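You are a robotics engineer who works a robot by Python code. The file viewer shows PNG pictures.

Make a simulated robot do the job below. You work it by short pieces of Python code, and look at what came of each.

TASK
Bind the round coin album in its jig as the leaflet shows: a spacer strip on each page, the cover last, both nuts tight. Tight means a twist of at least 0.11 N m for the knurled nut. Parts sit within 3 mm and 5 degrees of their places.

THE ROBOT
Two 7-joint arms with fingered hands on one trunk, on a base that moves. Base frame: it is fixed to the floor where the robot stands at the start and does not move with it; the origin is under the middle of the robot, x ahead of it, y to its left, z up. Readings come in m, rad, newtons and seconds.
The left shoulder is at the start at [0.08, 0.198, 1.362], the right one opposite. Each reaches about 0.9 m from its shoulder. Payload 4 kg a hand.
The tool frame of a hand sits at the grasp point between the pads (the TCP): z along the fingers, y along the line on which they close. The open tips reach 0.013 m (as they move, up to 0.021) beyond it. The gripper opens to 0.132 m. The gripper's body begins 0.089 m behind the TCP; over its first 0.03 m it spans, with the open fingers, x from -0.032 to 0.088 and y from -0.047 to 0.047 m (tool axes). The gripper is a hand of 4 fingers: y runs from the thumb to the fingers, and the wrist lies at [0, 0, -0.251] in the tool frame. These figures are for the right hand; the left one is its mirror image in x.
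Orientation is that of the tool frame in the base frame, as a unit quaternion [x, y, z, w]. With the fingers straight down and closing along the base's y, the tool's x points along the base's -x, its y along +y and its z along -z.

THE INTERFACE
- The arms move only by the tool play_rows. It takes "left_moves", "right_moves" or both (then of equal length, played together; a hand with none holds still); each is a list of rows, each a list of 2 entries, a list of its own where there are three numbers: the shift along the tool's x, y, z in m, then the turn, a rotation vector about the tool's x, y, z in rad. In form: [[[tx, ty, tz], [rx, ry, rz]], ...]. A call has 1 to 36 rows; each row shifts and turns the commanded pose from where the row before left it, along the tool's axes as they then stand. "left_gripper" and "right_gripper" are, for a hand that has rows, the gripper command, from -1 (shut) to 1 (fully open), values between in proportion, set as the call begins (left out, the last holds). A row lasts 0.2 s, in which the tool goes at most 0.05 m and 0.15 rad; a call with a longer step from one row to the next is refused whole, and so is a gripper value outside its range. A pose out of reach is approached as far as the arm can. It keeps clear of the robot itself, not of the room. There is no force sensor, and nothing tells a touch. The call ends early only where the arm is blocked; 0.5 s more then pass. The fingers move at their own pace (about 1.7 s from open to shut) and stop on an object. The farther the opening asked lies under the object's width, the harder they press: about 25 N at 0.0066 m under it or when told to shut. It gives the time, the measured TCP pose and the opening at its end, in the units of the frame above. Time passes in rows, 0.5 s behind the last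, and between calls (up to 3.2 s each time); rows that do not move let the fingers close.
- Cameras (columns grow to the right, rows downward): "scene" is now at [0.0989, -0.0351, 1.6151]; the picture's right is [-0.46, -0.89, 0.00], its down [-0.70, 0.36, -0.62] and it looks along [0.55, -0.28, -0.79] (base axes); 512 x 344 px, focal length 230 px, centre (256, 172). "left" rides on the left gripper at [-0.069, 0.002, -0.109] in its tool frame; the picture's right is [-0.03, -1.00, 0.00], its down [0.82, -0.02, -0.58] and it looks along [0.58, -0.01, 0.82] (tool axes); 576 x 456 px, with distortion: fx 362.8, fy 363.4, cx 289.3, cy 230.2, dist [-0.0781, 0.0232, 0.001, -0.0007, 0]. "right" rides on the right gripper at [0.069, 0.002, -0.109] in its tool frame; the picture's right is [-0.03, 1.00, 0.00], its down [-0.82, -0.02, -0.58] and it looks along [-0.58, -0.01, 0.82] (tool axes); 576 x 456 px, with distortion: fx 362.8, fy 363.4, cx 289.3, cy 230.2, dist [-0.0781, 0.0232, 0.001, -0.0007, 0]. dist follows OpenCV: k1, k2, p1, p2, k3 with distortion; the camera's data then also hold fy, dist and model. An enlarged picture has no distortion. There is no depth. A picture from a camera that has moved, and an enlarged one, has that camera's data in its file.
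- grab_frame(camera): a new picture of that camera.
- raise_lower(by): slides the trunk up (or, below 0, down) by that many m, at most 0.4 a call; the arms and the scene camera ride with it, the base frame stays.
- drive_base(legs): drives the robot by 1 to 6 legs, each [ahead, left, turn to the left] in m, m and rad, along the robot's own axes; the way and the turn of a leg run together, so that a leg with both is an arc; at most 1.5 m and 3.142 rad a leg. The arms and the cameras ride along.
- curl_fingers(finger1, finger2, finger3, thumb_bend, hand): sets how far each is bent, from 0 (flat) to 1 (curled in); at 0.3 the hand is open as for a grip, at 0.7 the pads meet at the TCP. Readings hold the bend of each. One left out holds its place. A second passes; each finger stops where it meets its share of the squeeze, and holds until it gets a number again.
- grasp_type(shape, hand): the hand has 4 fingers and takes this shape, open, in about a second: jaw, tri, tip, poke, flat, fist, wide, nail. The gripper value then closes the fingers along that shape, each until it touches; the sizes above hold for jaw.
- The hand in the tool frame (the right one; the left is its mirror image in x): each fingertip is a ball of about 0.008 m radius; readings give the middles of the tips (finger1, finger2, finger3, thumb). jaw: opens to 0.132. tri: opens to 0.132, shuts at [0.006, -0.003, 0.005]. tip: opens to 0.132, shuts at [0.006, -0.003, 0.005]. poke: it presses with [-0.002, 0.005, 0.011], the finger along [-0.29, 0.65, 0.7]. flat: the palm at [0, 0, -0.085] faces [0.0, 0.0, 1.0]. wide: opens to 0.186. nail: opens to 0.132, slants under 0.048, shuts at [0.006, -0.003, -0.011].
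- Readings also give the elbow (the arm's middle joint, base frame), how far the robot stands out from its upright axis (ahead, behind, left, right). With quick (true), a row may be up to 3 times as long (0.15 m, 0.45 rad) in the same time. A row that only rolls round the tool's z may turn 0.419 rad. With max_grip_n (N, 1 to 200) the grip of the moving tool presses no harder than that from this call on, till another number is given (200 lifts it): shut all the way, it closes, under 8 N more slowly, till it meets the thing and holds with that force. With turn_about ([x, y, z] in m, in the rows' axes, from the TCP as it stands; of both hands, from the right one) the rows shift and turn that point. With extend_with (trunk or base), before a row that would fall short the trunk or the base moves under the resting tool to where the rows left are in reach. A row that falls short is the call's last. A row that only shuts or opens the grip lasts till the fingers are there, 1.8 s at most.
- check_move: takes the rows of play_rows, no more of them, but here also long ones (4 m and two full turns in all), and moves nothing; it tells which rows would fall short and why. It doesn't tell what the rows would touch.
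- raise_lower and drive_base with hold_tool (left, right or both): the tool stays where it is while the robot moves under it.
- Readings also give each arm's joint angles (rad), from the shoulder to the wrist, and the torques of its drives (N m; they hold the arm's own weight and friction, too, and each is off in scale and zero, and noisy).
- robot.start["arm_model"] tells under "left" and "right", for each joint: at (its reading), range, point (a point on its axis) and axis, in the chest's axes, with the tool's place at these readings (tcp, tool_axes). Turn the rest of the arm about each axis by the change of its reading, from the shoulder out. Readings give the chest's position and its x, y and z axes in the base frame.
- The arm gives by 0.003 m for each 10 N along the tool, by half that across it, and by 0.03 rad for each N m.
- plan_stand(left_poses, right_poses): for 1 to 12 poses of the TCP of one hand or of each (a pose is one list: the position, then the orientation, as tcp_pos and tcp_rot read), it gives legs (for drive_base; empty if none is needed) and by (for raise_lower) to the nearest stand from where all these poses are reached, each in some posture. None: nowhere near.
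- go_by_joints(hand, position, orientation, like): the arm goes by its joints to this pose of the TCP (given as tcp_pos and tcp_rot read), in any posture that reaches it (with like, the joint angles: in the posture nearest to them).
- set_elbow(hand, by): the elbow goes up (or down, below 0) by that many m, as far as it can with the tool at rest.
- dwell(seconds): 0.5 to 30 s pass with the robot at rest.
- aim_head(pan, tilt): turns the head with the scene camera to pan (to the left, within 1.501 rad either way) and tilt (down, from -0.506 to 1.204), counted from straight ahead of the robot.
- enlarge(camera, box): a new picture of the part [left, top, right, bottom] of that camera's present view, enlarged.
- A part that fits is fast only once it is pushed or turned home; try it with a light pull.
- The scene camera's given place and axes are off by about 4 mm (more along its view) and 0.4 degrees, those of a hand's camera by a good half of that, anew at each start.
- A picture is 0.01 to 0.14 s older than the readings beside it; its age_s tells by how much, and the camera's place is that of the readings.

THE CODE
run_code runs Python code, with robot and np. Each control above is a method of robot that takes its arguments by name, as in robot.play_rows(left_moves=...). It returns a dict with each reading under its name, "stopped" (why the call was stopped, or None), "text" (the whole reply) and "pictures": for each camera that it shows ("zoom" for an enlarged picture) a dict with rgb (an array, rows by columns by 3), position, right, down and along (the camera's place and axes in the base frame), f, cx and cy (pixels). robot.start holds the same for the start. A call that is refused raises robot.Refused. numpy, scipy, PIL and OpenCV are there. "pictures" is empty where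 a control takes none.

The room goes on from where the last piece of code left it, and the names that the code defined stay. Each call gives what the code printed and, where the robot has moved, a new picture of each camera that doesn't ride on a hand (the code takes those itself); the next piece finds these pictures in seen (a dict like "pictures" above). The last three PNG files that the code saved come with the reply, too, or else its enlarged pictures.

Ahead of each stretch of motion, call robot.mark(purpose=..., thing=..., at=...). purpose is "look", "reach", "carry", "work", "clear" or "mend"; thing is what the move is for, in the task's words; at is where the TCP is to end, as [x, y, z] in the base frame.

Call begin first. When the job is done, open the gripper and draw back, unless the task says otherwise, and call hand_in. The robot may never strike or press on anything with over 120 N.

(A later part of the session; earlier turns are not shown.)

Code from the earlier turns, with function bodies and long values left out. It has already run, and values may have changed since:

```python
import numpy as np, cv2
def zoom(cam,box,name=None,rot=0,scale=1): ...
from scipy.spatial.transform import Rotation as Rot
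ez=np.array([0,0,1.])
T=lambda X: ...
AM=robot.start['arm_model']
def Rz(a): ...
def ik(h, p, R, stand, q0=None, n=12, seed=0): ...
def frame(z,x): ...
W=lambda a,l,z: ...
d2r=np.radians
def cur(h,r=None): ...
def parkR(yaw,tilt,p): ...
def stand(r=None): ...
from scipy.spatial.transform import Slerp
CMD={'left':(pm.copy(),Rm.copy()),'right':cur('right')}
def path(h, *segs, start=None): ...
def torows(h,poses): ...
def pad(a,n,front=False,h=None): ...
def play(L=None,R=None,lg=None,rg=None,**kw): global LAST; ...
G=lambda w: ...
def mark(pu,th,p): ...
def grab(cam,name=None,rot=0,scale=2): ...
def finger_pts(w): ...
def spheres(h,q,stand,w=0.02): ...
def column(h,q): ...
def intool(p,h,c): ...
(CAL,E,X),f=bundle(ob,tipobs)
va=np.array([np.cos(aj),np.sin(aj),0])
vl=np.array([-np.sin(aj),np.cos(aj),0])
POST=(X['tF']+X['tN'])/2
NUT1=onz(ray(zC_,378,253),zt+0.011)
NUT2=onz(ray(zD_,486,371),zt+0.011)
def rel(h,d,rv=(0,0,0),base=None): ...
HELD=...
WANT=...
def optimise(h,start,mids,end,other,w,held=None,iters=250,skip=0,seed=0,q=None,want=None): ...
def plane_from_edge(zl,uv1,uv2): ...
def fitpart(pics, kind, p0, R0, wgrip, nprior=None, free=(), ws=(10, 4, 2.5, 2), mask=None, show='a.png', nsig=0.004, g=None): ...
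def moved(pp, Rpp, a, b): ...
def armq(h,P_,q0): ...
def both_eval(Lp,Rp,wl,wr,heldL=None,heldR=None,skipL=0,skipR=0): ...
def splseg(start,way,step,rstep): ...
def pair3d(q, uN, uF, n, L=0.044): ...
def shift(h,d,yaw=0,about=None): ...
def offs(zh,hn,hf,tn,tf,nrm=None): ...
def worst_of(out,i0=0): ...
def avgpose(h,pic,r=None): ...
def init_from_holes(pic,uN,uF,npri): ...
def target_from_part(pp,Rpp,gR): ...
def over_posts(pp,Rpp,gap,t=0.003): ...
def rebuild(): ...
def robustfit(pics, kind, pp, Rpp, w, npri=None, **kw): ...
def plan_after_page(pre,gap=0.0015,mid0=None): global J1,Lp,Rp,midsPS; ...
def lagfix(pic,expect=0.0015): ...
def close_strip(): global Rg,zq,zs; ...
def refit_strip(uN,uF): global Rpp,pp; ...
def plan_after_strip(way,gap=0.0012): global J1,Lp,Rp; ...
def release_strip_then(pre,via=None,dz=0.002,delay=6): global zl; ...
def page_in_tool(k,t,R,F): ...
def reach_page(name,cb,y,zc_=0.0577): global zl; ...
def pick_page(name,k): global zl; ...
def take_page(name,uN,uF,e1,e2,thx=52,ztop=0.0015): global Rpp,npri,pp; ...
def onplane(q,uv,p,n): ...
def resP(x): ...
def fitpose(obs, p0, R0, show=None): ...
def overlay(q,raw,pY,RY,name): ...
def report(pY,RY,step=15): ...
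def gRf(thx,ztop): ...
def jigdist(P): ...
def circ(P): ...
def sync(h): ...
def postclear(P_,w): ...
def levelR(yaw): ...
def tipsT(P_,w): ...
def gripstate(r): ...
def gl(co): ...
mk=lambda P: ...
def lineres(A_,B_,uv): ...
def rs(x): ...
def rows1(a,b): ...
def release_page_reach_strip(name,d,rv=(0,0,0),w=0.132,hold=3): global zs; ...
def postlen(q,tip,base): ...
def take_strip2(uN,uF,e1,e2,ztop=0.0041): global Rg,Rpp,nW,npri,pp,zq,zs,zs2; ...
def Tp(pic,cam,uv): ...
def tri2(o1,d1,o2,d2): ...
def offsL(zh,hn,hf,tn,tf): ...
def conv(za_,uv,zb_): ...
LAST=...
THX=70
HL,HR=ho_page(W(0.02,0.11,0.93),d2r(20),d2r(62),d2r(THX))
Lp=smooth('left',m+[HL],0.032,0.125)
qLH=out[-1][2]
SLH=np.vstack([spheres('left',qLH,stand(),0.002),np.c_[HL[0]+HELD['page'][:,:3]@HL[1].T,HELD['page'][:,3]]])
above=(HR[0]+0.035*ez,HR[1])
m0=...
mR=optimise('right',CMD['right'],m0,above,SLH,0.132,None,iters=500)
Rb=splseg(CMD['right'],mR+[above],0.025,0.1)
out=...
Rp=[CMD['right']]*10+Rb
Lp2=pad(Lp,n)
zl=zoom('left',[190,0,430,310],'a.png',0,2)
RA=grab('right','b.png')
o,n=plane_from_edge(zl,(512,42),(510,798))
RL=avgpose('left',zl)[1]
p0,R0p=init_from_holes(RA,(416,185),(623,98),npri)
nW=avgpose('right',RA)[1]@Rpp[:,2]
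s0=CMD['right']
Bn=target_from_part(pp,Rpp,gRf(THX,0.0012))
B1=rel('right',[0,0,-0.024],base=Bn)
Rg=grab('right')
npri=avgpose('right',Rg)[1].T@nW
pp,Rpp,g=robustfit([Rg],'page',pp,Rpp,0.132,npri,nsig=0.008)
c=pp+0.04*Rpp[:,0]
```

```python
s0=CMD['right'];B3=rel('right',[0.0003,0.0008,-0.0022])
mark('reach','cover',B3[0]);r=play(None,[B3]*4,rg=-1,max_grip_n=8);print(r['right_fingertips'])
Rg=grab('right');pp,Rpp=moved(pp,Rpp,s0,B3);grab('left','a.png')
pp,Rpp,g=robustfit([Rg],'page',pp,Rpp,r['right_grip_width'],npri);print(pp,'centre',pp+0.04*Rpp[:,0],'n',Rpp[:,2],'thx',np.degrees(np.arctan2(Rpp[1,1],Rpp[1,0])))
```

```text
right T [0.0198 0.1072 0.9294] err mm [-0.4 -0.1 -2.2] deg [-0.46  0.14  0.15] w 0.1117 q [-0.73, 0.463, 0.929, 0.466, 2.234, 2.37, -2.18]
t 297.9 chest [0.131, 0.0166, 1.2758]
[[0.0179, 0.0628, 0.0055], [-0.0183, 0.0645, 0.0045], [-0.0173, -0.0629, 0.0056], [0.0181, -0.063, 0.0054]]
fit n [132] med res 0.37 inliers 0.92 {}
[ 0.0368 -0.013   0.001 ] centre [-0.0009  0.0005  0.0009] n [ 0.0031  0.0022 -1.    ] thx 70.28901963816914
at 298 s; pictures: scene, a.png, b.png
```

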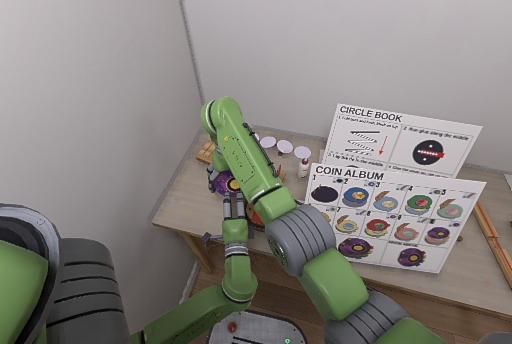

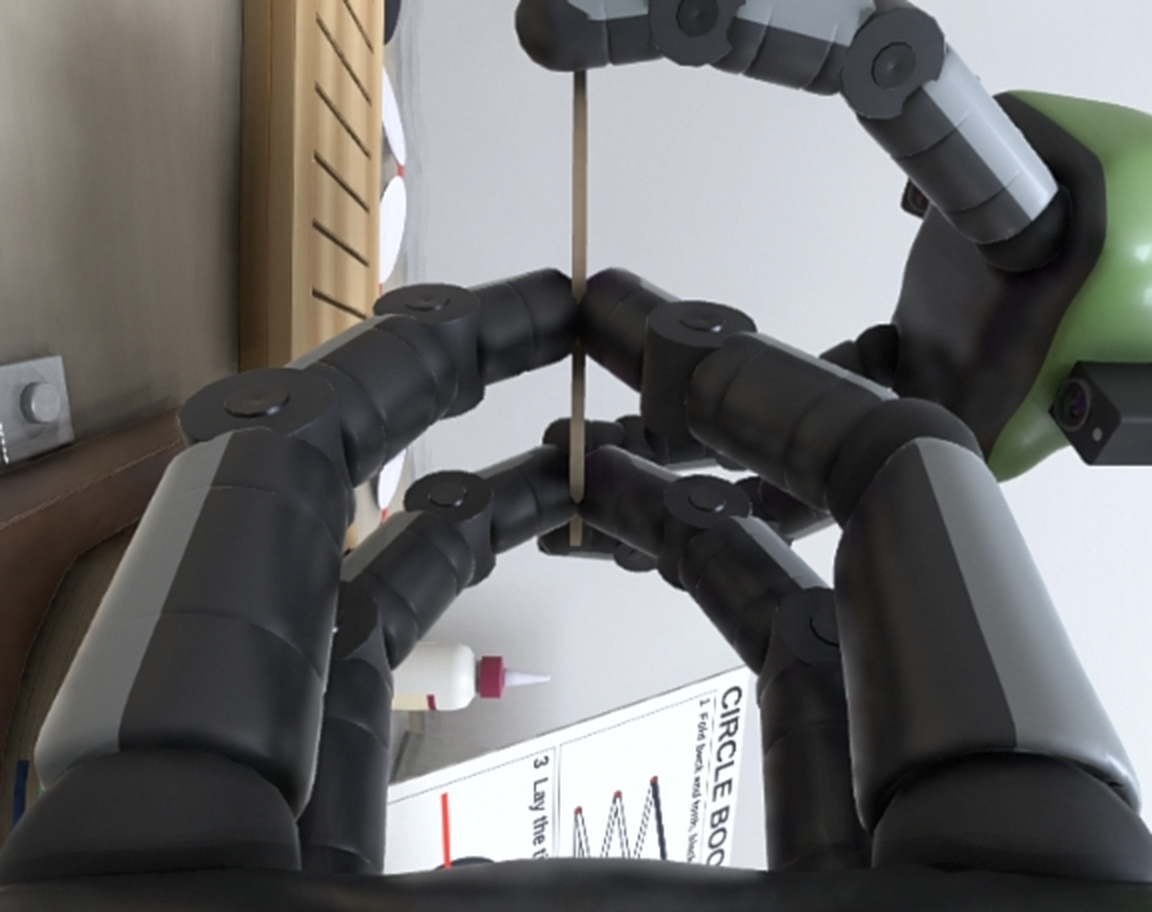

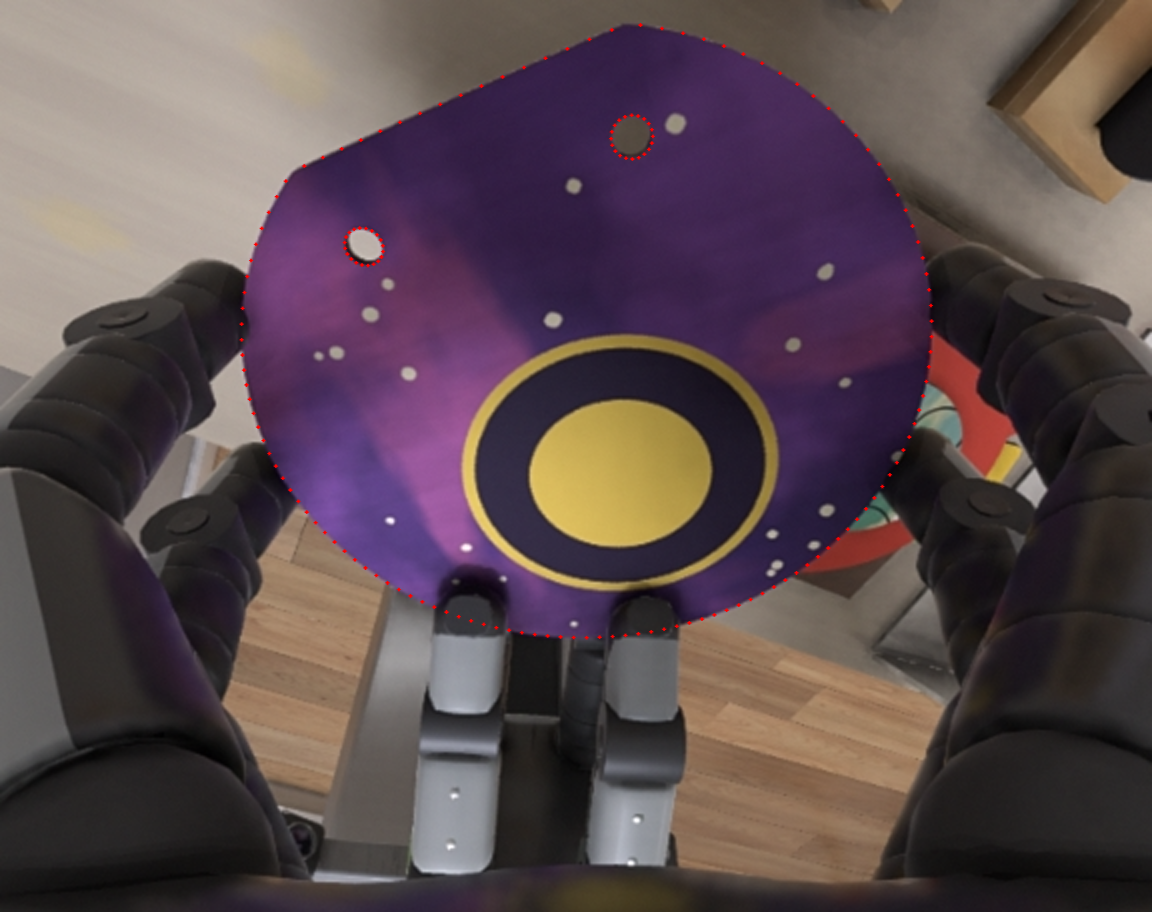

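```python
print(np.round(finger_pts(0.018),4)); print(AM['left']['range'])
st0=stand();print(st0,T(np.r_[st0[:2],0]),'shoulder',spheres('left',LAST['left_joint angles'],st0)[0])
N1=np.r_[NUT1[:2],0.798];N2=np.r_[NUT2[:2],0.798]
def best_q(h,p,R,st,seeds):
    o=[]
    for q0 in seeds:
        s=ik(h,p,R,st,q0=q0)
        if s:o.append(s[0][0])
    return o
sL=[[0.14,0.05,0.6,1.3,1.0,-2.5,-1.5],[-0.2,-0.3,1.17,1.06,0.97,-2.48,-0.4],[-0.1,0.3,0.9,0.5,0.8,-2.2,-0.8]]
for da in(0,0.04,0.08,0.12,0.16):
  for dl in(0,-0.06,-0.12):
    for cz in(1.2,1.277,1.35):
        b=np.array(st0[:2])+da*va[:2]+dl*vl[:2];s=(b[0],b[1],st0[2],cz)
        a=best_q('left',N1,frame(-ez,va),s,sL);c=best_q('left',np.r_[POST[:2],0.85],frame(-ez,va),s,sL)
        if a:print(da,dl,cz,np.round(a[0],2),column('left',a[0]),'|',[(np.round(x,2),column('left',x)) for x in c[:1]])
```

```text
[[ 0.017   0.005   0.008 ]
 [ 0.0199  0.0016  0.0081]
 [ 0.0228 -0.0019  0.0082]
 [ 0.0257 -0.0053  0.0083]
 [ 0.0286 -0.0087  0.0084]
 [ 0.0314 -0.0121  0.0085]
 [ 0.0338 -0.0184  0.0087]
 [ 0.0361 -0.0246  0.0089]
 [ 0.0384 -0.0309  0.0091]
 [ 0.0407 -0.0371  0.0093]
 [ 0.0431 -0.0434  0.0095]
 [ 0.0414 -0.0527  0.0098]
 [ 0.0398 -0.062   0.0101]
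 [ 0.0382 -0.0713  0.0104]
 [ 0.0366 -0.0807  0.0107]
 [ 0.035  -0.09    0.011 ]]
[[-1.8675, 1.8675], [-1.15192, 2.16421], [-0.45379, 1.65806], [0.03491, 2.56563], [-2.86234, 2.86234], [-2.86234, 2.86234], [-3.00197, 3.00197]]
(0.131, 0.0166, -0.285, 1.2758) [-0.4634 -0.0808  0.    ] shoulder [0.2622 0.1843 1.276  0.055 ]
0.08 0 1.2 [-0.26  0.88  0.25  0.54  0.69 -2.06 -0.66] 0.068 | [(array([-0.3 , -0.75,  1.6 ,  1.2 ,  1.25, -2.81, -0.07]), 0.033)]
0.08 0 1.277 [-0.26  1.1  -0.08  0.36  0.5  -1.65 -0.86] 0.071 | [(array([-0.3 , -0.57,  1.13,  1.43,  1.08, -2.62, -0.24]), 0.033)]
0.08 -0.06 1.2 [-0.16  0.8   0.32  0.6   0.73 -2.12 -0.73] 0.068 | [(array([-0.11, -0.79,  1.59,  1.26,  1.29, -2.85, -0.22]), 0.021)]
0.08 -0.06 1.277 [-0.16  0.92  0.07  0.49  0.55 -1.78 -0.9 ] 0.07 | [(array([-0.11, -0.59,  1.1 ,  1.48,  1.11, -2.65, -0.4 ]), 0.021)]
0.08 -0.12 1.2 [-0.06  0.77  0.33  0.63  0.74 -2.15 -0.81] 0.069 | [(array([ 0.08, -0.78,  1.59,  1.25,  1.28, -2.85, -0.42]), 0.003)]
0.08 -0.12 1.277 [-0.06  0.88  0.1   0.53  0.57 -1.82 -0.98] 0.071 | [(array([ 0.08, -0.56,  1.06,  1.5 ,  1.13, -2.68, -0.57]), 0.005)]
0.12 0 1.2 [-0.28  0.59  0.49  0.71  0.81 -2.26 -0.53] 0.063 | [(array([-0.33, -0.96,  1.63,  1.37,  1.24, -2.8 , -0.05]), 0.035)]
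0.12 0 1.277 [-0.28  0.65  0.28  0.68  0.65 -1.97 -0.7 ] 0.064 | [(array([-0.33, -0.73,  1.16,  1.55,  1.07, -2.61, -0.22]), 0.035)]
0.12 0 1.35 [-0.28  0.86 -0.01  0.48  0.47 -1.59 -0.87] 0.067 | [(array([-0.33, -0.58,  0.81,  1.62,  0.87, -2.34, -0.42]), 0.035)]
0.12 -0.06 1.2 [-0.17  0.54  0.53  0.76  0.85 -2.31 -0.6 ] 0.063 | [(array([-0.12, -0.99,  1.6 ,  1.44,  1.28, -2.84, -0.22]), 0.022)]
0.12 -0.06 1.277 [-0.17  0.59  0.32  0.74  0.67 -2.02 -0.77] 0.064 | [(array([-0.12, -0.75,  1.11,  1.62,  1.1 , -2.64, -0.4 ]), 0.022)]
0.12 -0.06 1.35 [-0.17  0.74  0.06  0.6   0.51 -1.68 -0.94] 0.067 | [(array([-0.12, -0.6 ,  0.77,  1.68,  0.87, -2.35, -0.63]), 0.022)]
0.12 -0.12 1.2 [-0.06  0.52  0.54  0.79  0.86 -2.33 -0.69] 0.064 | [(array([ 0.1 , -0.98,  1.6 ,  1.43,  1.28, -2.84, -0.44]), -0.001)]
0.12 -0.12 1.277 [-0.06  0.57  0.32  0.77  0.69 -2.04 -0.87] 0.065 | [(array([ 0.1 , -0.71,  1.07,  1.64,  1.13, -2.68, -0.59]), 0.002)]
0.12 -0.12 1.35 [-0.06  0.71  0.07  0.64  0.52 -1.71 -1.03] 0.068 | [(array([ 0.1 , -0.57,  0.73,  1.7 ,  0.89, -2.37, -0.83]), 0.004)]
0.16 0 1.2 [-0.29  0.37  0.68  0.83  0.91 -2.4  -0.41] 0.058 | [(array([-0.38, -1.14,  1.62,  1.56,  1.21, -2.77, -0.03]), 0.038)]
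0.16 0 1.277 [-0.29  0.42  0.44  0.85  0.73 -2.12 -0.59] 0.059 | [(array([-0.38, -0.88,  1.15,  1.69,  1.04, -2.57, -0.2 ]), 0.037)]
0.16 0 1.35 [-0.29  0.52  0.22  0.76  0.57 -1.82 -0.75] 0.061 | [(array([-0.38, -0.71,  0.8 ,  1.74,  0.85, -2.31, -0.4 ]), 0.038)]
0.16 -0.06 1.2 [-0.18  0.32  0.71  0.88  0.94 -2.45 -0.49] 0.058 | [(array([-0.13, -1.15,  1.56,  1.65,  1.27, -2.83, -0.22]), 0.022)]
0.16 -0.06 1.277 [-0.18  0.36  0.47  0.91  0.75 -2.16 -0.68] 0.059 | [(array([-0.13, -0.89,  1.09,  1.78,  1.07, -2.61, -0.42]), 0.023)]
0.16 -0.06 1.35 [-0.18  0.46  0.24  0.84  0.59 -1.87 -0.84] 0.061 | [(array([-0.13, -0.73,  0.75,  1.8 ,  0.85, -2.31, -0.64]), 0.022)]
0.16 -0.12 1.2 [-0.06  0.3   0.71  0.91  0.96 -2.47 -0.59] 0.058 | [(array([ 0.13, -1.14,  1.56,  1.63,  1.28, -2.84, -0.47]), -0.006)]
0.16 -0.12 1.277 [-0.06  0.35  0.46  0.94  0.77 -2.18 -0.79] 0.06 | [(array([ 0.13, -0.84,  1.04,  1.8 ,  1.12, -2.66, -0.63]), -0.003)]
0.16 -0.12 1.35 [-0.06  0.45  0.23  0.88  0.6  -1.89 -0.95] 0.062 | [(array([ 0.13, -0.69,  0.71,  1.82,  0.87, -2.34, -0.88]), -0.001)]
at 298 s; pictures: none, as the robot has not moved
```

```python
WAIT1=parkR(0,d2r(20),W(0.11,0.17,0.97))
J1=over_posts(pp,Rpp,0.0035,0.0025);qJ=armq('right',J1,[-0.58,-0.05,1.28,0.58,2.32,2.29,-2.9]);print(qJ,T(J1[0]))
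SJ=np.vstack([spheres('right',qJ,stand(),0.111),np.c_[J1[0]+HELD['Rpage'][:,:3]@J1[1].T,HELD['Rpage'][:,3]]])
L0_=rel('left',[0,0,-0.032]);L1_=(W(-0.10,0.17,0.94),Rz(d2r(20))@CMD['left'][1]);q1_=armq('left',L1_,LAST['left_joint angles'])
mW=optimise('left',L1_,[midsPS[0]],WAIT1,SJ,0.01,None,q=q1_,iters=300)
La=[CMD['left']]*2+path('left',([L0_],0.012,0.1));Lp=La+splseg(L0_,[L1_,mW[0],WAIT1],0.03,0.125)
Jup=(J1[0]+0.035*ez+0.010*vl,J1[1])
Rb=splseg(CMD['right'],[(W(0.015,0.05,0.925),Slerp([0,1],Rot.from_matrix([CMD['right'][1],J1[1]]))(0.6).as_matrix()),Jup],0.018,0.1)+path(None,([(J1[0]+0.012*ez,J1[1])],0.012,0.1),([J1],0.006,0.1),start=Jup)
Rp=[CMD['right']]*7+Rb;print(len(Lp),len(Rp));n=max(len(Lp),len(Rp));Lp=pad(Lp,n);Rp=pad(Rp,n)
out=both_eval(Lp,Rp,0.010,0.111,None,HELD['Rpage']);worst_of(out,6);print(np.round(out[-1][2],2))
print(n,robot.check_move(left_moves=torows('left',Lp),right_moves=torows('right',Rp))['text'].split('\n')[0][:200])
print([round(postclear(P_,0.111),4) for P_ in Rp[-10:]])
```

```text
[-0.5894 -0.0704  1.2662  0.5919  2.3437  2.235  -2.9598] [-0.0003  0.0015  0.8599]
299 cost 0.0073 rows 12.1 {'arms': 0.03, 'col': 0.027}
22 20
{'Larms': 0.018, 'Lcol': 0.028, 'Rjig': 0.022, 'Rcoin': 0.035, 'Rhjig': 0.012}
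[ 0.07 -0.01  0.99  1.26  0.98 -2.43 -0.74]
22 every row is in reach
[np.float64(0.0558), np.float64(0.0479), np.float64(0.0391), np.float64(0.0332), np.float64(0.0282), np.float64(0.0245), np.float64(0.0226), np.float64(0.0217), np.float64(0.0217), np.float64(0.0217)]
at 298 s; pictures: scene
```

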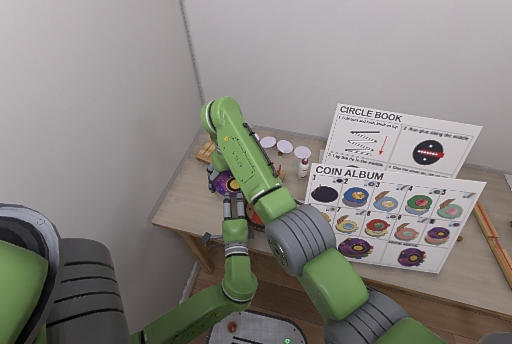

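```python
mark('carry','cover',J1[0]);r=play(Lp,Rp,lg=G(0.010));print(LAST['right_fingertips'])
zh=zoom('right',[160,35,345,155],'a.png',0,2);Rg=grab('right')
pp,Rpp,g=robustfit([Rg],'page',pp,Rpp,r['right_grip_width'],Rpp[:,2],nsig=0.03);print(pp,'centre',pp+0.04*Rpp[:,0],'n',Rpp[:,2])
```

```text
left T [0.1108 0.1679 0.9693] err mm [ 0.1 -2.2 -0.7] deg [-0.06  0.17  0.28] w 0.0103 q [0.065, 0.017, 0.955, 1.292, 1.004, -2.473, -0.695]
right T [-0.0003  0.0003  0.8608] err mm [-0.4 -1.1  0.9] deg [-0.32  0.21  0.05] w 0.1095 q [-0.59, -0.084, 1.312, 0.557, 2.337, 2.236, -2.96]
t 303.6 chest [0.1338, 0.016, 1.272]
[[0.0187, 0.0623, 0.0056], [-0.0182, 0.0615, 0.0065], [-0.0173, -0.0629, 0.0056], [0.0192, -0.0632, 0.0065]]
fit n [135] med res 0.26 inliers 0.86 {}
[ 0.0369 -0.0144  0.0012] centre [-0.0006 -0.0005  0.0003] n [ 0.0222 -0.0049 -0.9997]
at 304 s; pictures: scene, a.png, b.png
```

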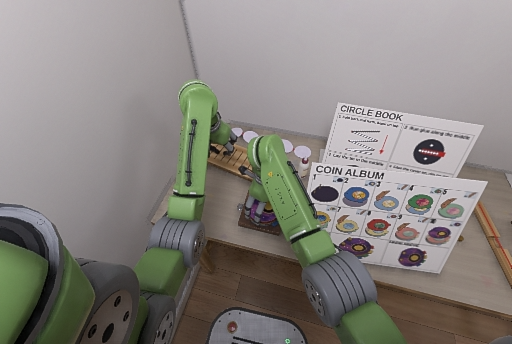

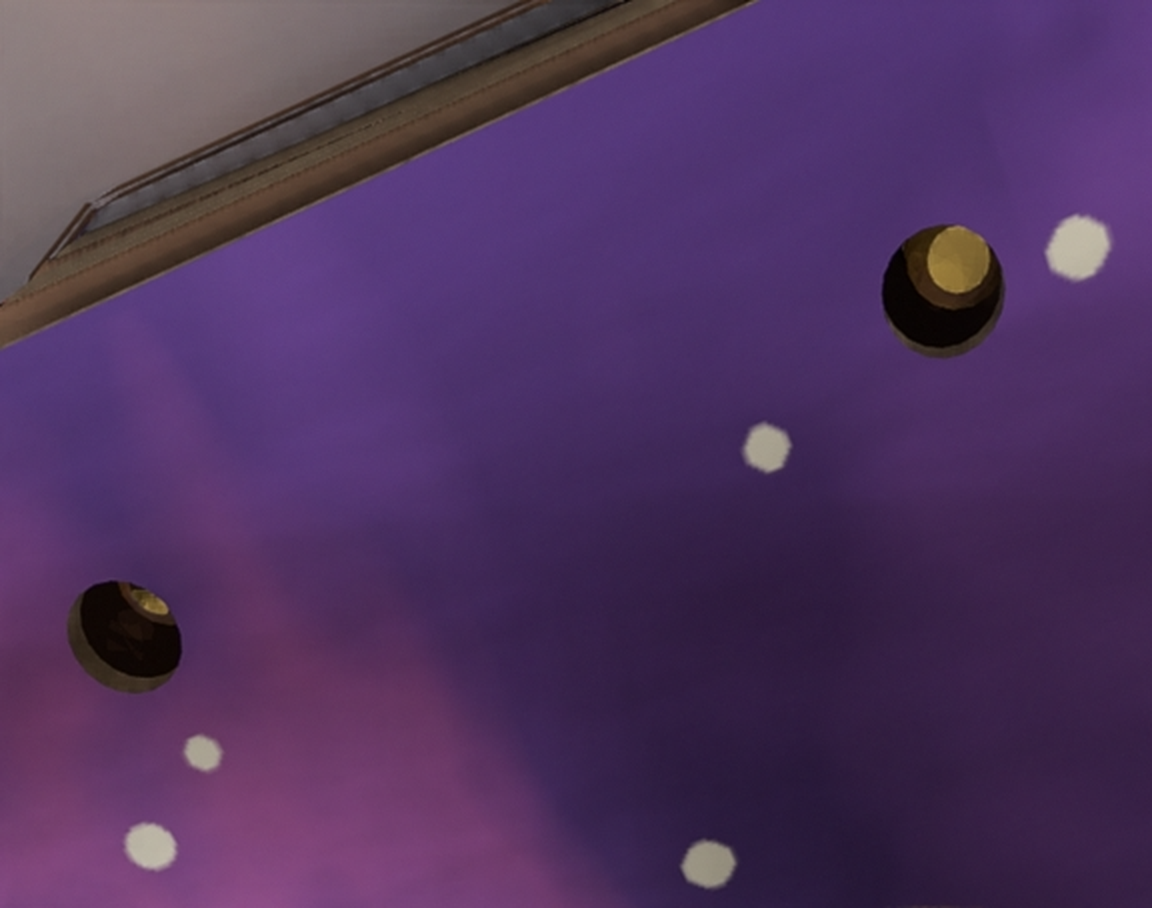

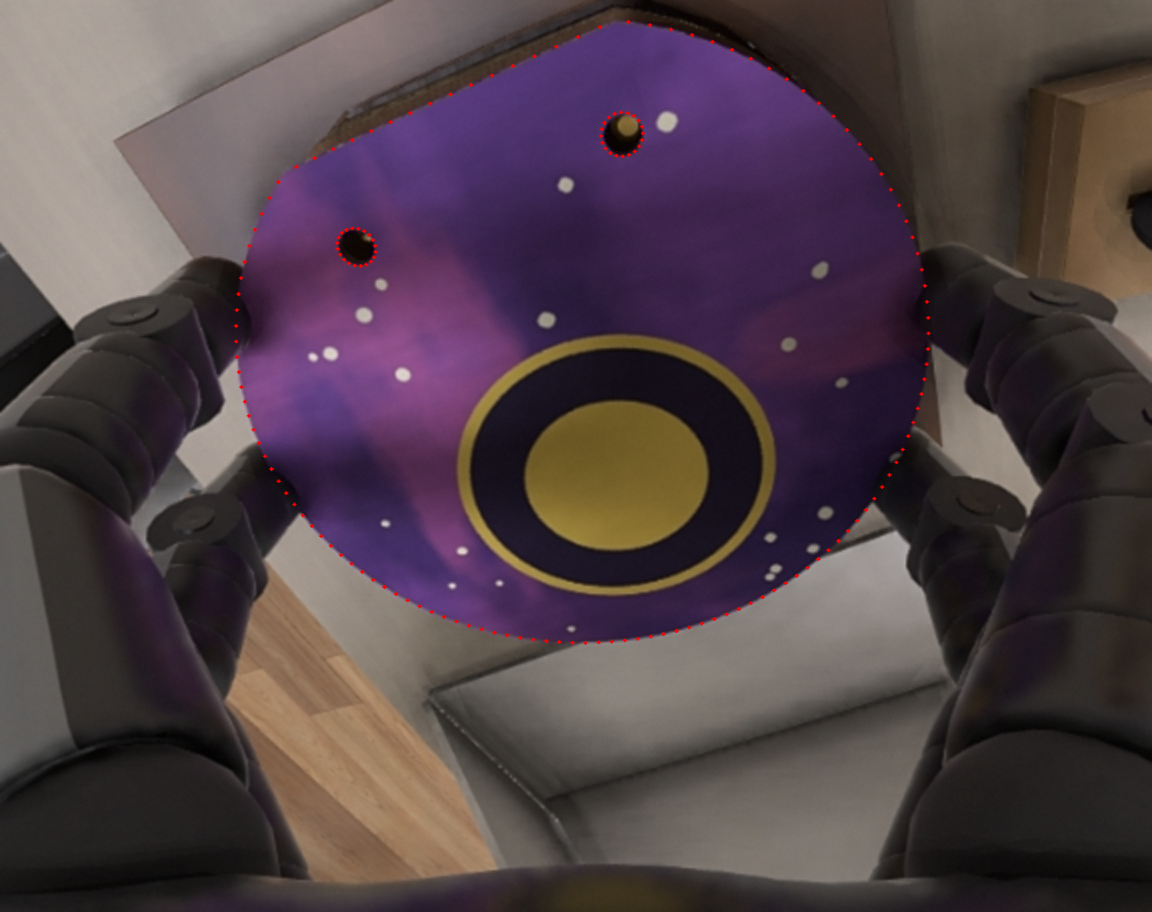

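```python
zh2=zoom('right',[164,118,196,150],'a.png',0,2);zh3=zoom('right',[296,52,328,84],'b.png',0,2)
d,yaw,hc=offs(zh,(125,636),(943,291),(160,587),(958,259),nrm=Rpp[:,2]);print([d@va,d@vl,d[2]])
```

```text
holes [ 0.0293 -0.0348  0.0009] [0.0445 0.0065 0.001 ] 
offset mm [ 1.222   0.1957 -4.8321] [ 1.0711 -0.2469 -4.7584] yaw deg -0.61
[np.float64(0.0010924175293811316), np.float64(0.00034906700023368525), np.float64(-0.004795238734413005)]
at 304 s; pictures: a.png, b.png
```

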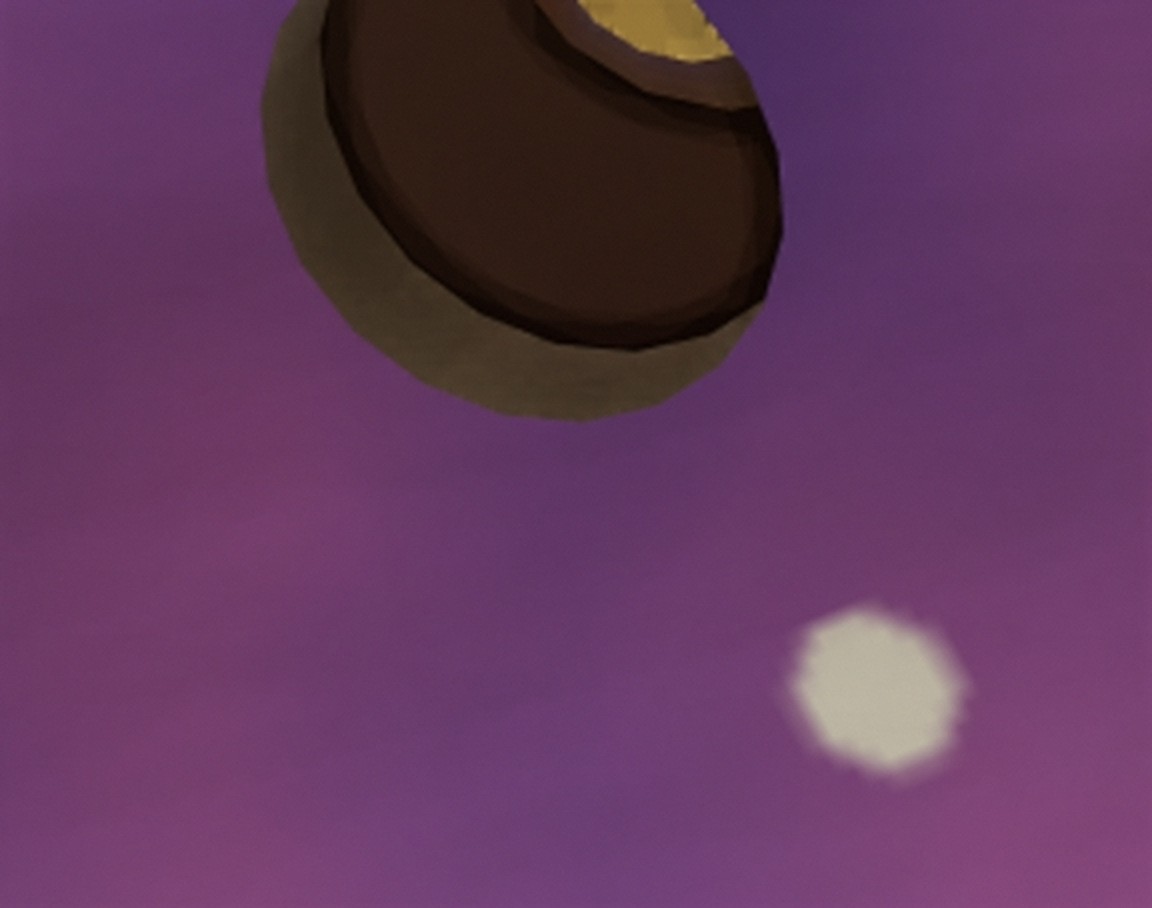

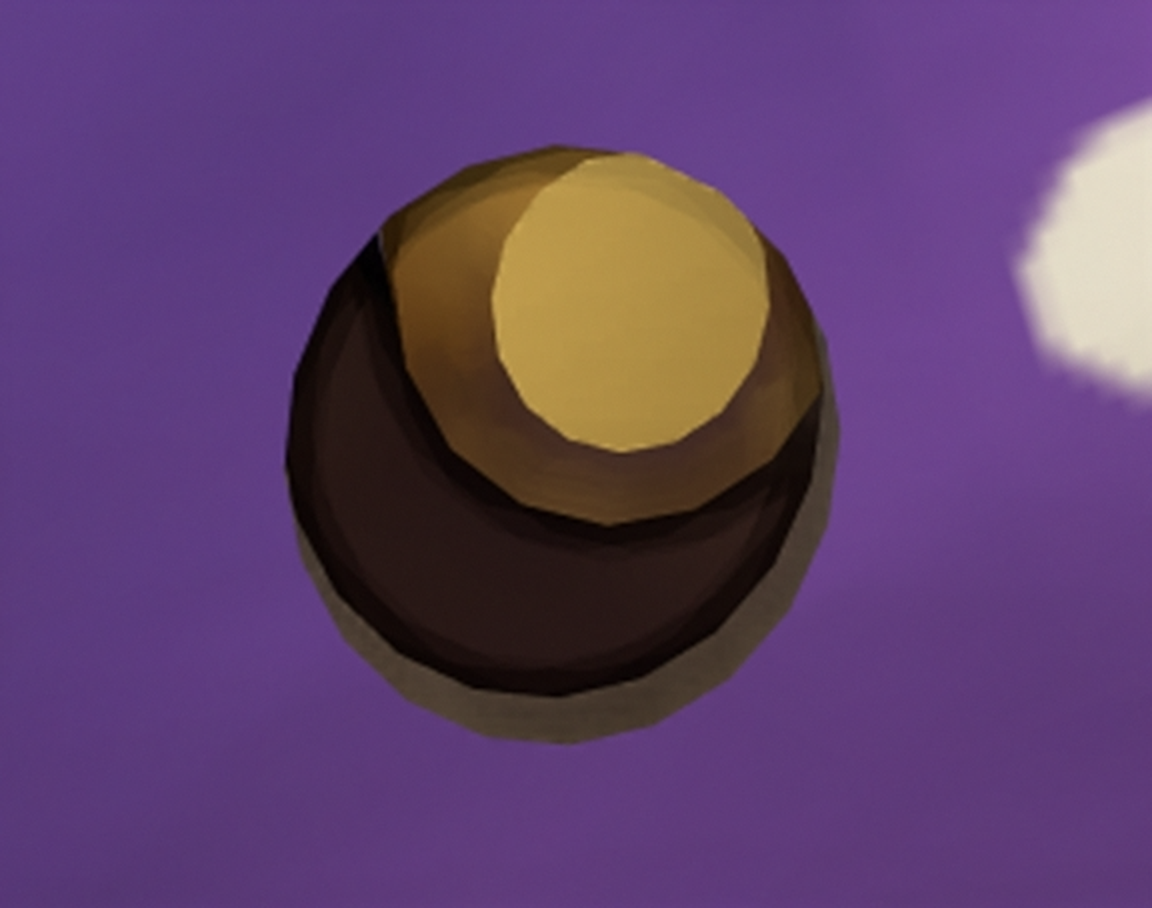

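```python
U=[conv(zh2,(521,165),zh),conv(zh3,(563,444),zh),conv(zh2,(663,-62),zh),conv(zh3,(631,302),zh)];print(np.round(U,1))
d,yaw,hc=offs(zh,*U,nrm=Rpp[:,2]);print([d@va,d@vl,d[2]])
assert np.linalg.norm(d[:2])<0.002 and abs(yaw)<0.03
gap=-d[2]-0.0025
J2=shift('right',[d[0],d[1],-gap*0.4],yaw*0.8,hc);J3=(J2[0]-(gap*0.6+0.0008)*ez,J2[1]);J4=(J3[0]-0.0018*ez,J2[1])
mark('carry','cover',J4[0]);r=play(None,[J2,J3,J4],rg=G(0.1065));print(LAST['right_fingertips'])
zh=zoom('right',[160,35,345,155],'a.png',0,2);Rg=grab('right')
pp,Rpp,g=robustfit([Rg],'page',pp,Rpp,r['right_grip_width'],Rpp[:,2],nsig=0.03);print(pp,'centre',pp+0.04*Rpp[:,0],'n',Rpp[:,2])
```

```text
[[124.1 637.9]
 [943.7 291.7]
 [155.4 587.9]
 [958.9 259.8]]
holes [ 0.0293 -0.0348  0.0006] [0.0445 0.0065 0.0008] 
offset mm [ 1.2916  0.379  -4.4055] [ 1.099  -0.1842 -4.331 ] yaw deg -0.78
[np.float64(0.001098474878379432), np.float64(0.00048121329425745475), np.float64(-0.004368260433516322)]
right T [0.0014 0.0001 0.8569] err mm [ 0.4 -2.2  1.5] deg [-0.31  0.22  0.26] w 0.0989 q [-0.59, -0.068, 1.292, 0.555, 2.346, 2.224, -2.943]
t 304.6 chest [0.1317, 0.0165, 1.2719]
[[0.0175, 0.0546, 0.0047], [-0.0173, 0.0543, 0.0057], [-0.0185, -0.0556, 0.0063], [0.0196, -0.0601, 0.0053]]
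fit n [41] med res 0.43 inliers 0.79 {}
[ 0.0364 -0.0132 -0.0018] centre [-0.0012  0.0004 -0.0023] n [ 0.0275  0.034  -0.999 ]
at 305 s; pictures: scene, a.png, b.png
```

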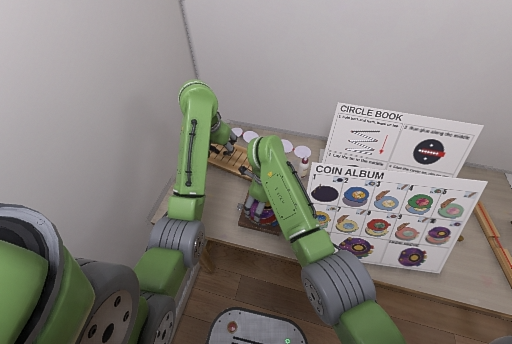

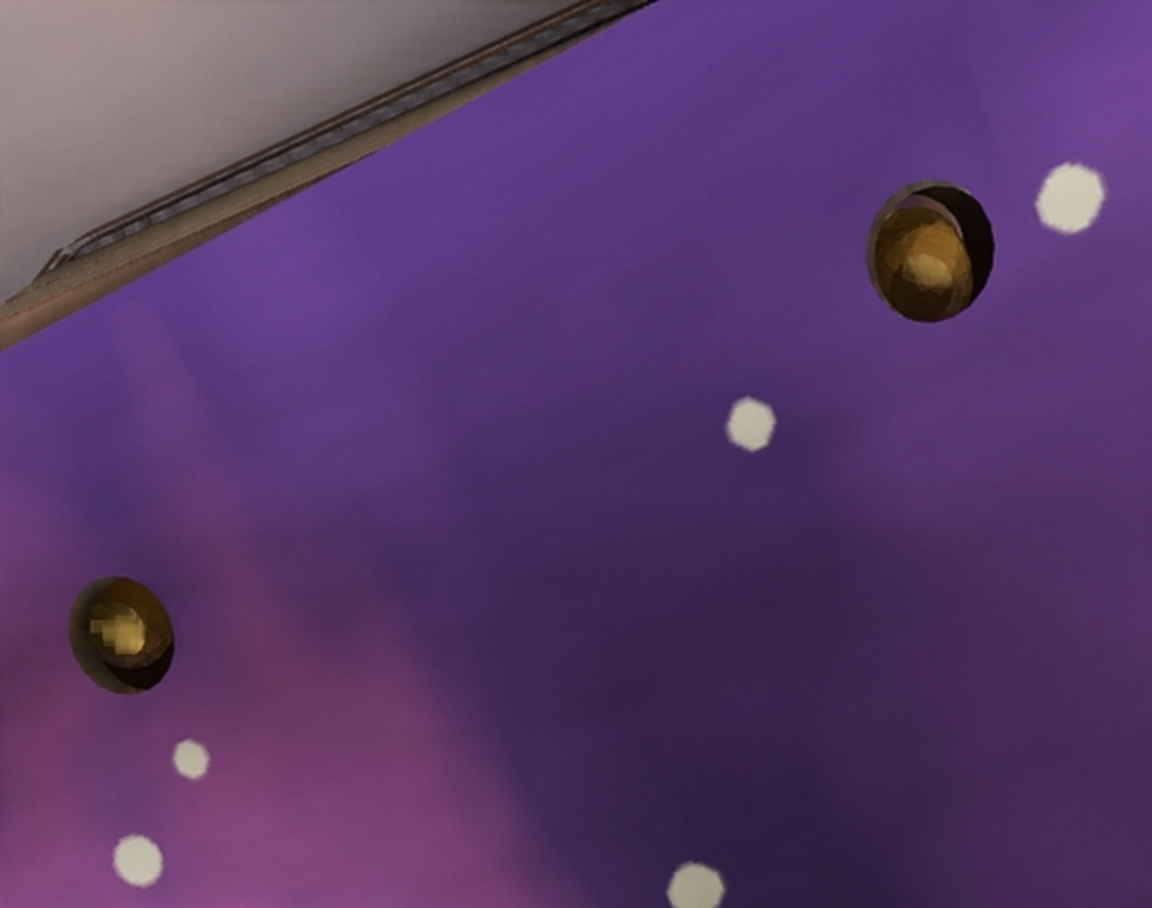

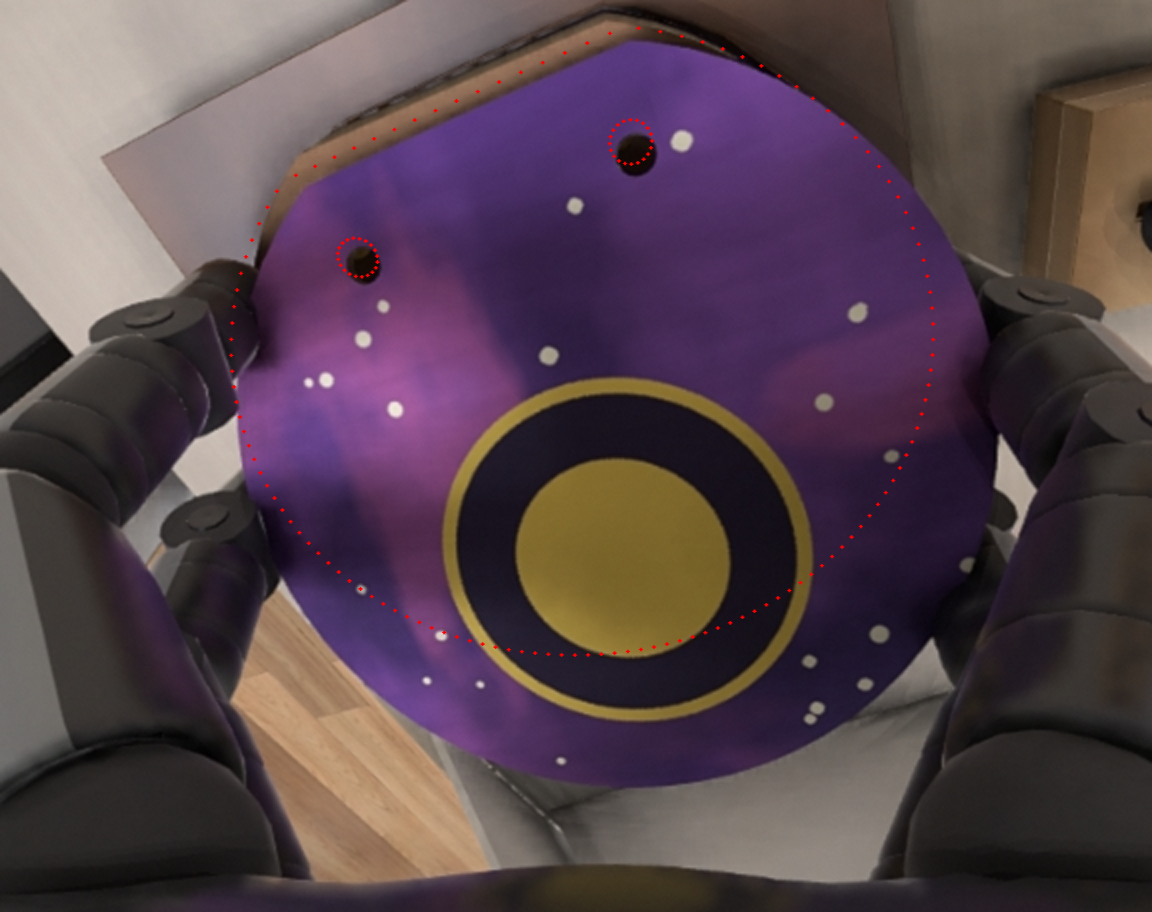

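```python
Rg=grab('right','a.png');zs=zoom('scene',[232,185,292,230],'b.png',0,2);zh=zoom('right',[160,35,345,175],'c.png',0,2)
```

```text
at 307 s; pictures: a.png, b.png, c.png
```

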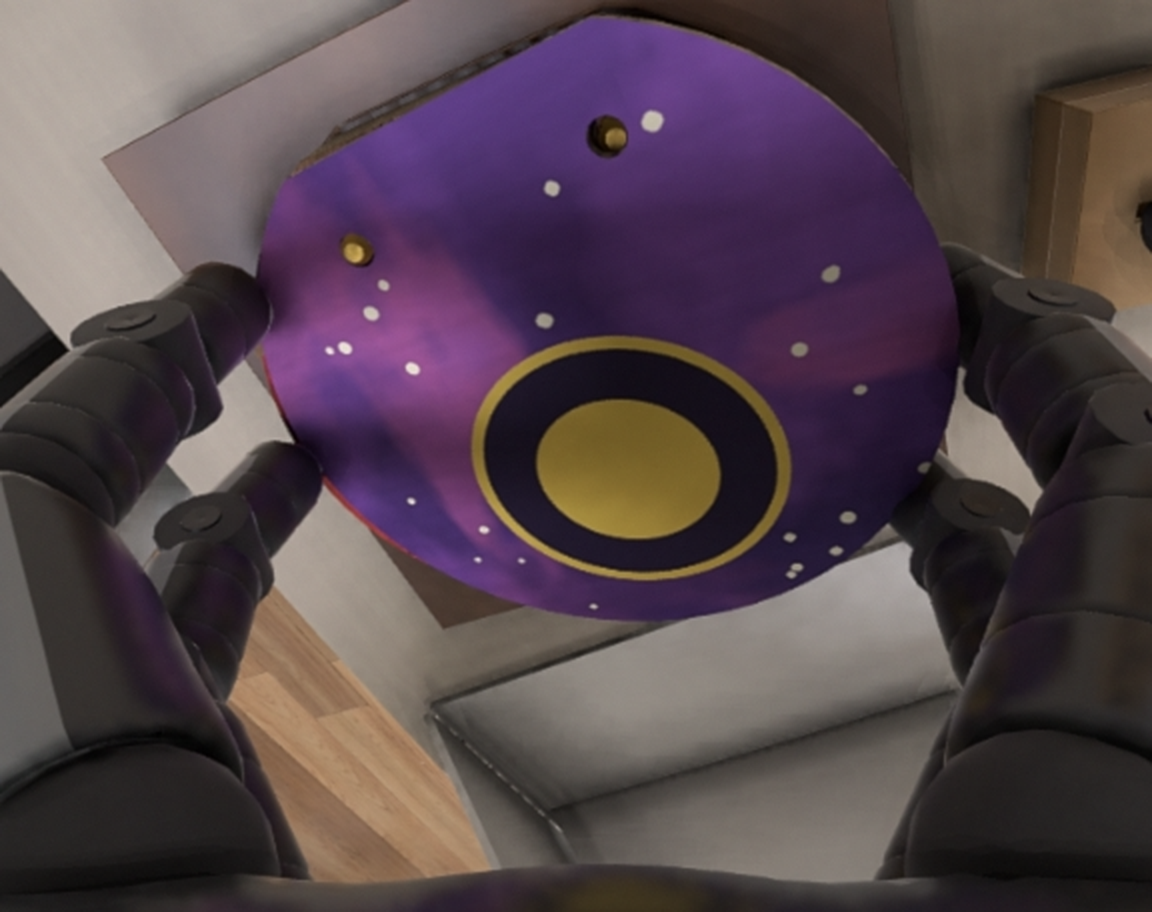

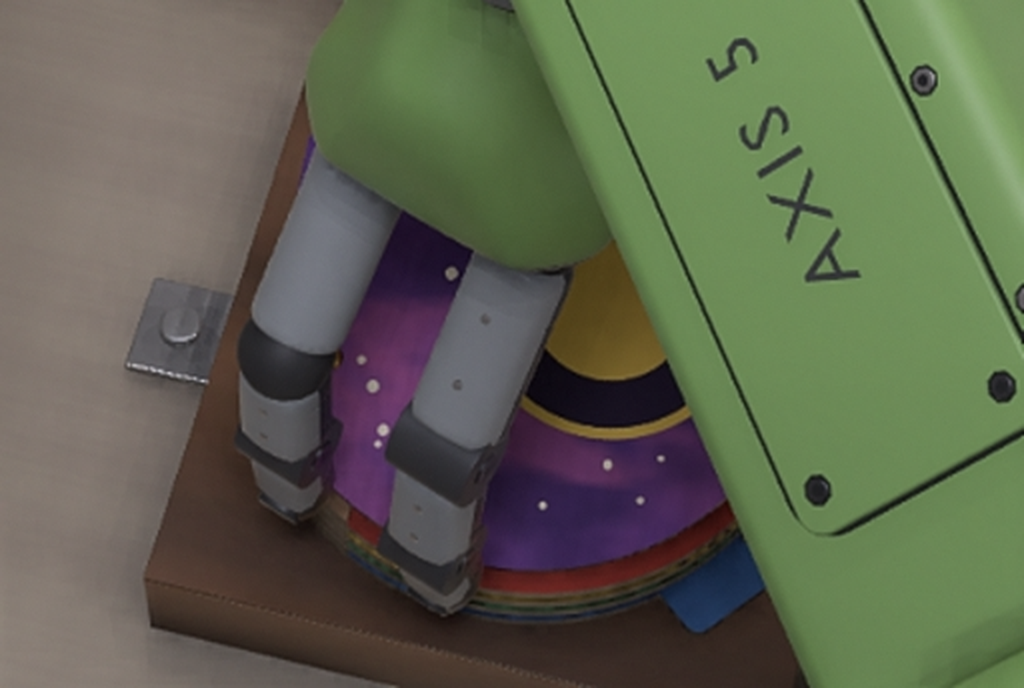

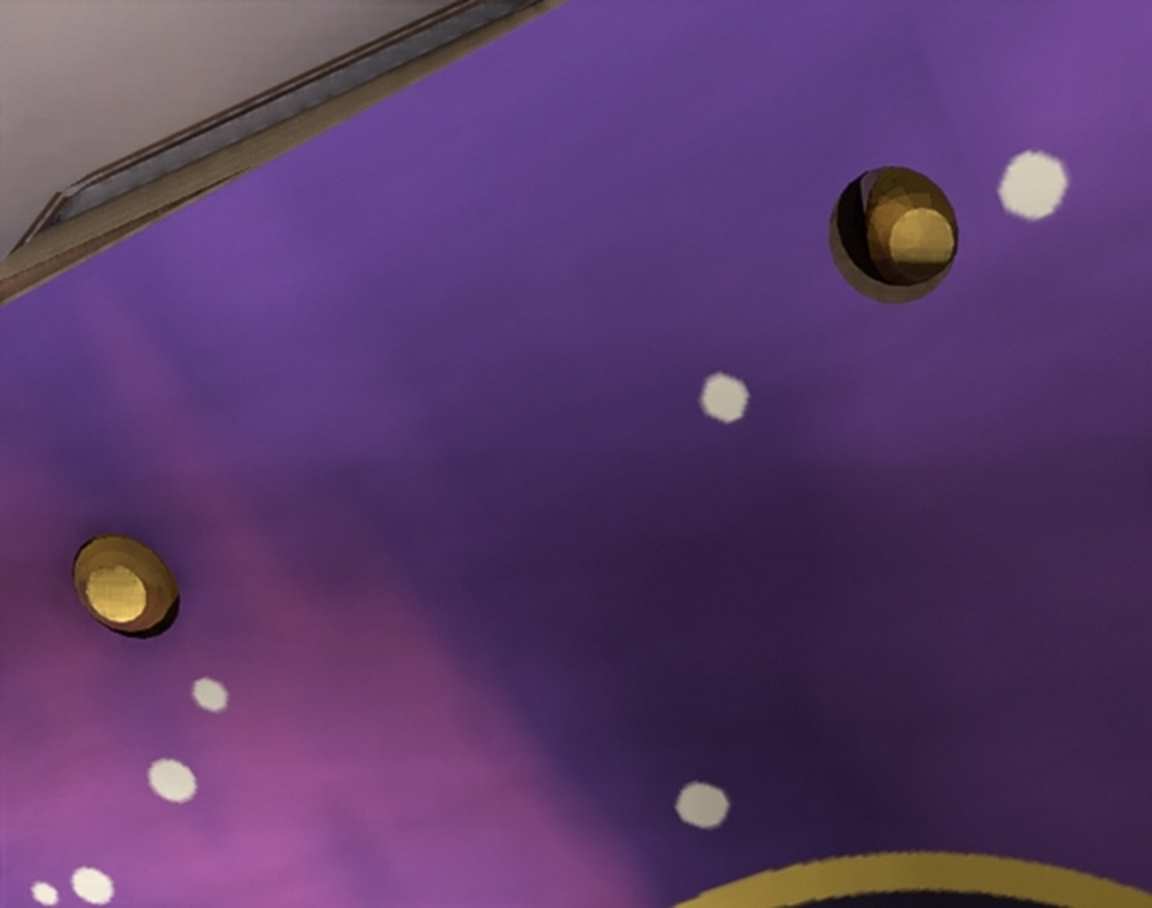

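```python
qh=intool(zh,'right',CAL['right']);qg=intool(Rg,'right',CAL['right'])
obs=[(qh,'hN',(126,586)),(qh,'hF',(894,235)),(qh,'flat',(100,249)),(qh,'flat',(500,36)),(qg,'rim',(259,262)),(qg,'rim',(400,547)),(qg,'rim',(520,604)),(qg,'rim',(640,621)),(qg,'rim',(800,585)),(qg,'rim',(958,330)),(qg,'rim',(860,118)),(qg,'rim',(700,32))]
p1,R1=fitpose(obs,pp,Rpp)
p1,R1,g=fitpart([Rg],'page',p1,R1,0.106,None,ws=(3,2),show='a.png');print(p1,R1[:,2],np.degrees(np.arccos(-R1[2,2])))
RR=cur('right')[1];upT=RR.T@ez
tN,tF=pair3d(qh,(116,594),(922,240),upT)
for t_ in(tN,tF):print('tip in cover frame mm',np.round(R1.T@(t_-p1)*1e3,2), 'tool',t_)
print('u,v,n in T',[np.round([(RR@R1[:,i])@va,(RR@R1[:,i])@vl,(RR@R1[:,i])[2]],3) for i in range(3)])
for u,nm in [((225,308),'thumb'),((280,478),'f3')]:print(nm,onplane(qg,u,np.array([0,0,0.0055]),ez))
print(robot.check_move(right_moves=[[[0,0,0],[0,0,0]]])['text'])
zh3=zoom('right',[288,52,320,84],'b.png',0,2)
```

```text
res [ 0.1  0.   0.1 -0.4 -0.1  0.2  0.   0.1  0.1 -0.  -0.1  0.4 -0.6 -0. ]
fit n [126] med res 0.68 inliers 0.79 {}
[ 0.037  -0.0158 -0.0011] [-0.0899 -0.1637 -0.9824] 10.766181600779532
tip in cover frame mm [ -0.14 -21.59   1.79] tool [ 0.0283 -0.0355  0.0012]
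tip in cover frame mm [ 2.4  21.56 -6.41] tool [0.044  0.0056 0.0012]
u,v,n in T [array([ 0.073, -0.997, -0.011]), array([0.98 , 0.07 , 0.187]), array([-0.186, -0.024,  0.982])]
thumb [ 0.0182 -0.0612  0.0055]
f3 [-0.0181 -0.061   0.0055]
every row is in reach
right fingertips at the last pose, as now bent (base frame): [[0.655, -0.081, 0.851], [0.632, -0.109, 0.851], [0.538, -0.032, 0.851], [0.56, -0.004, 0.851]]
at 307 s; pictures: scene, a.png, b.png
```

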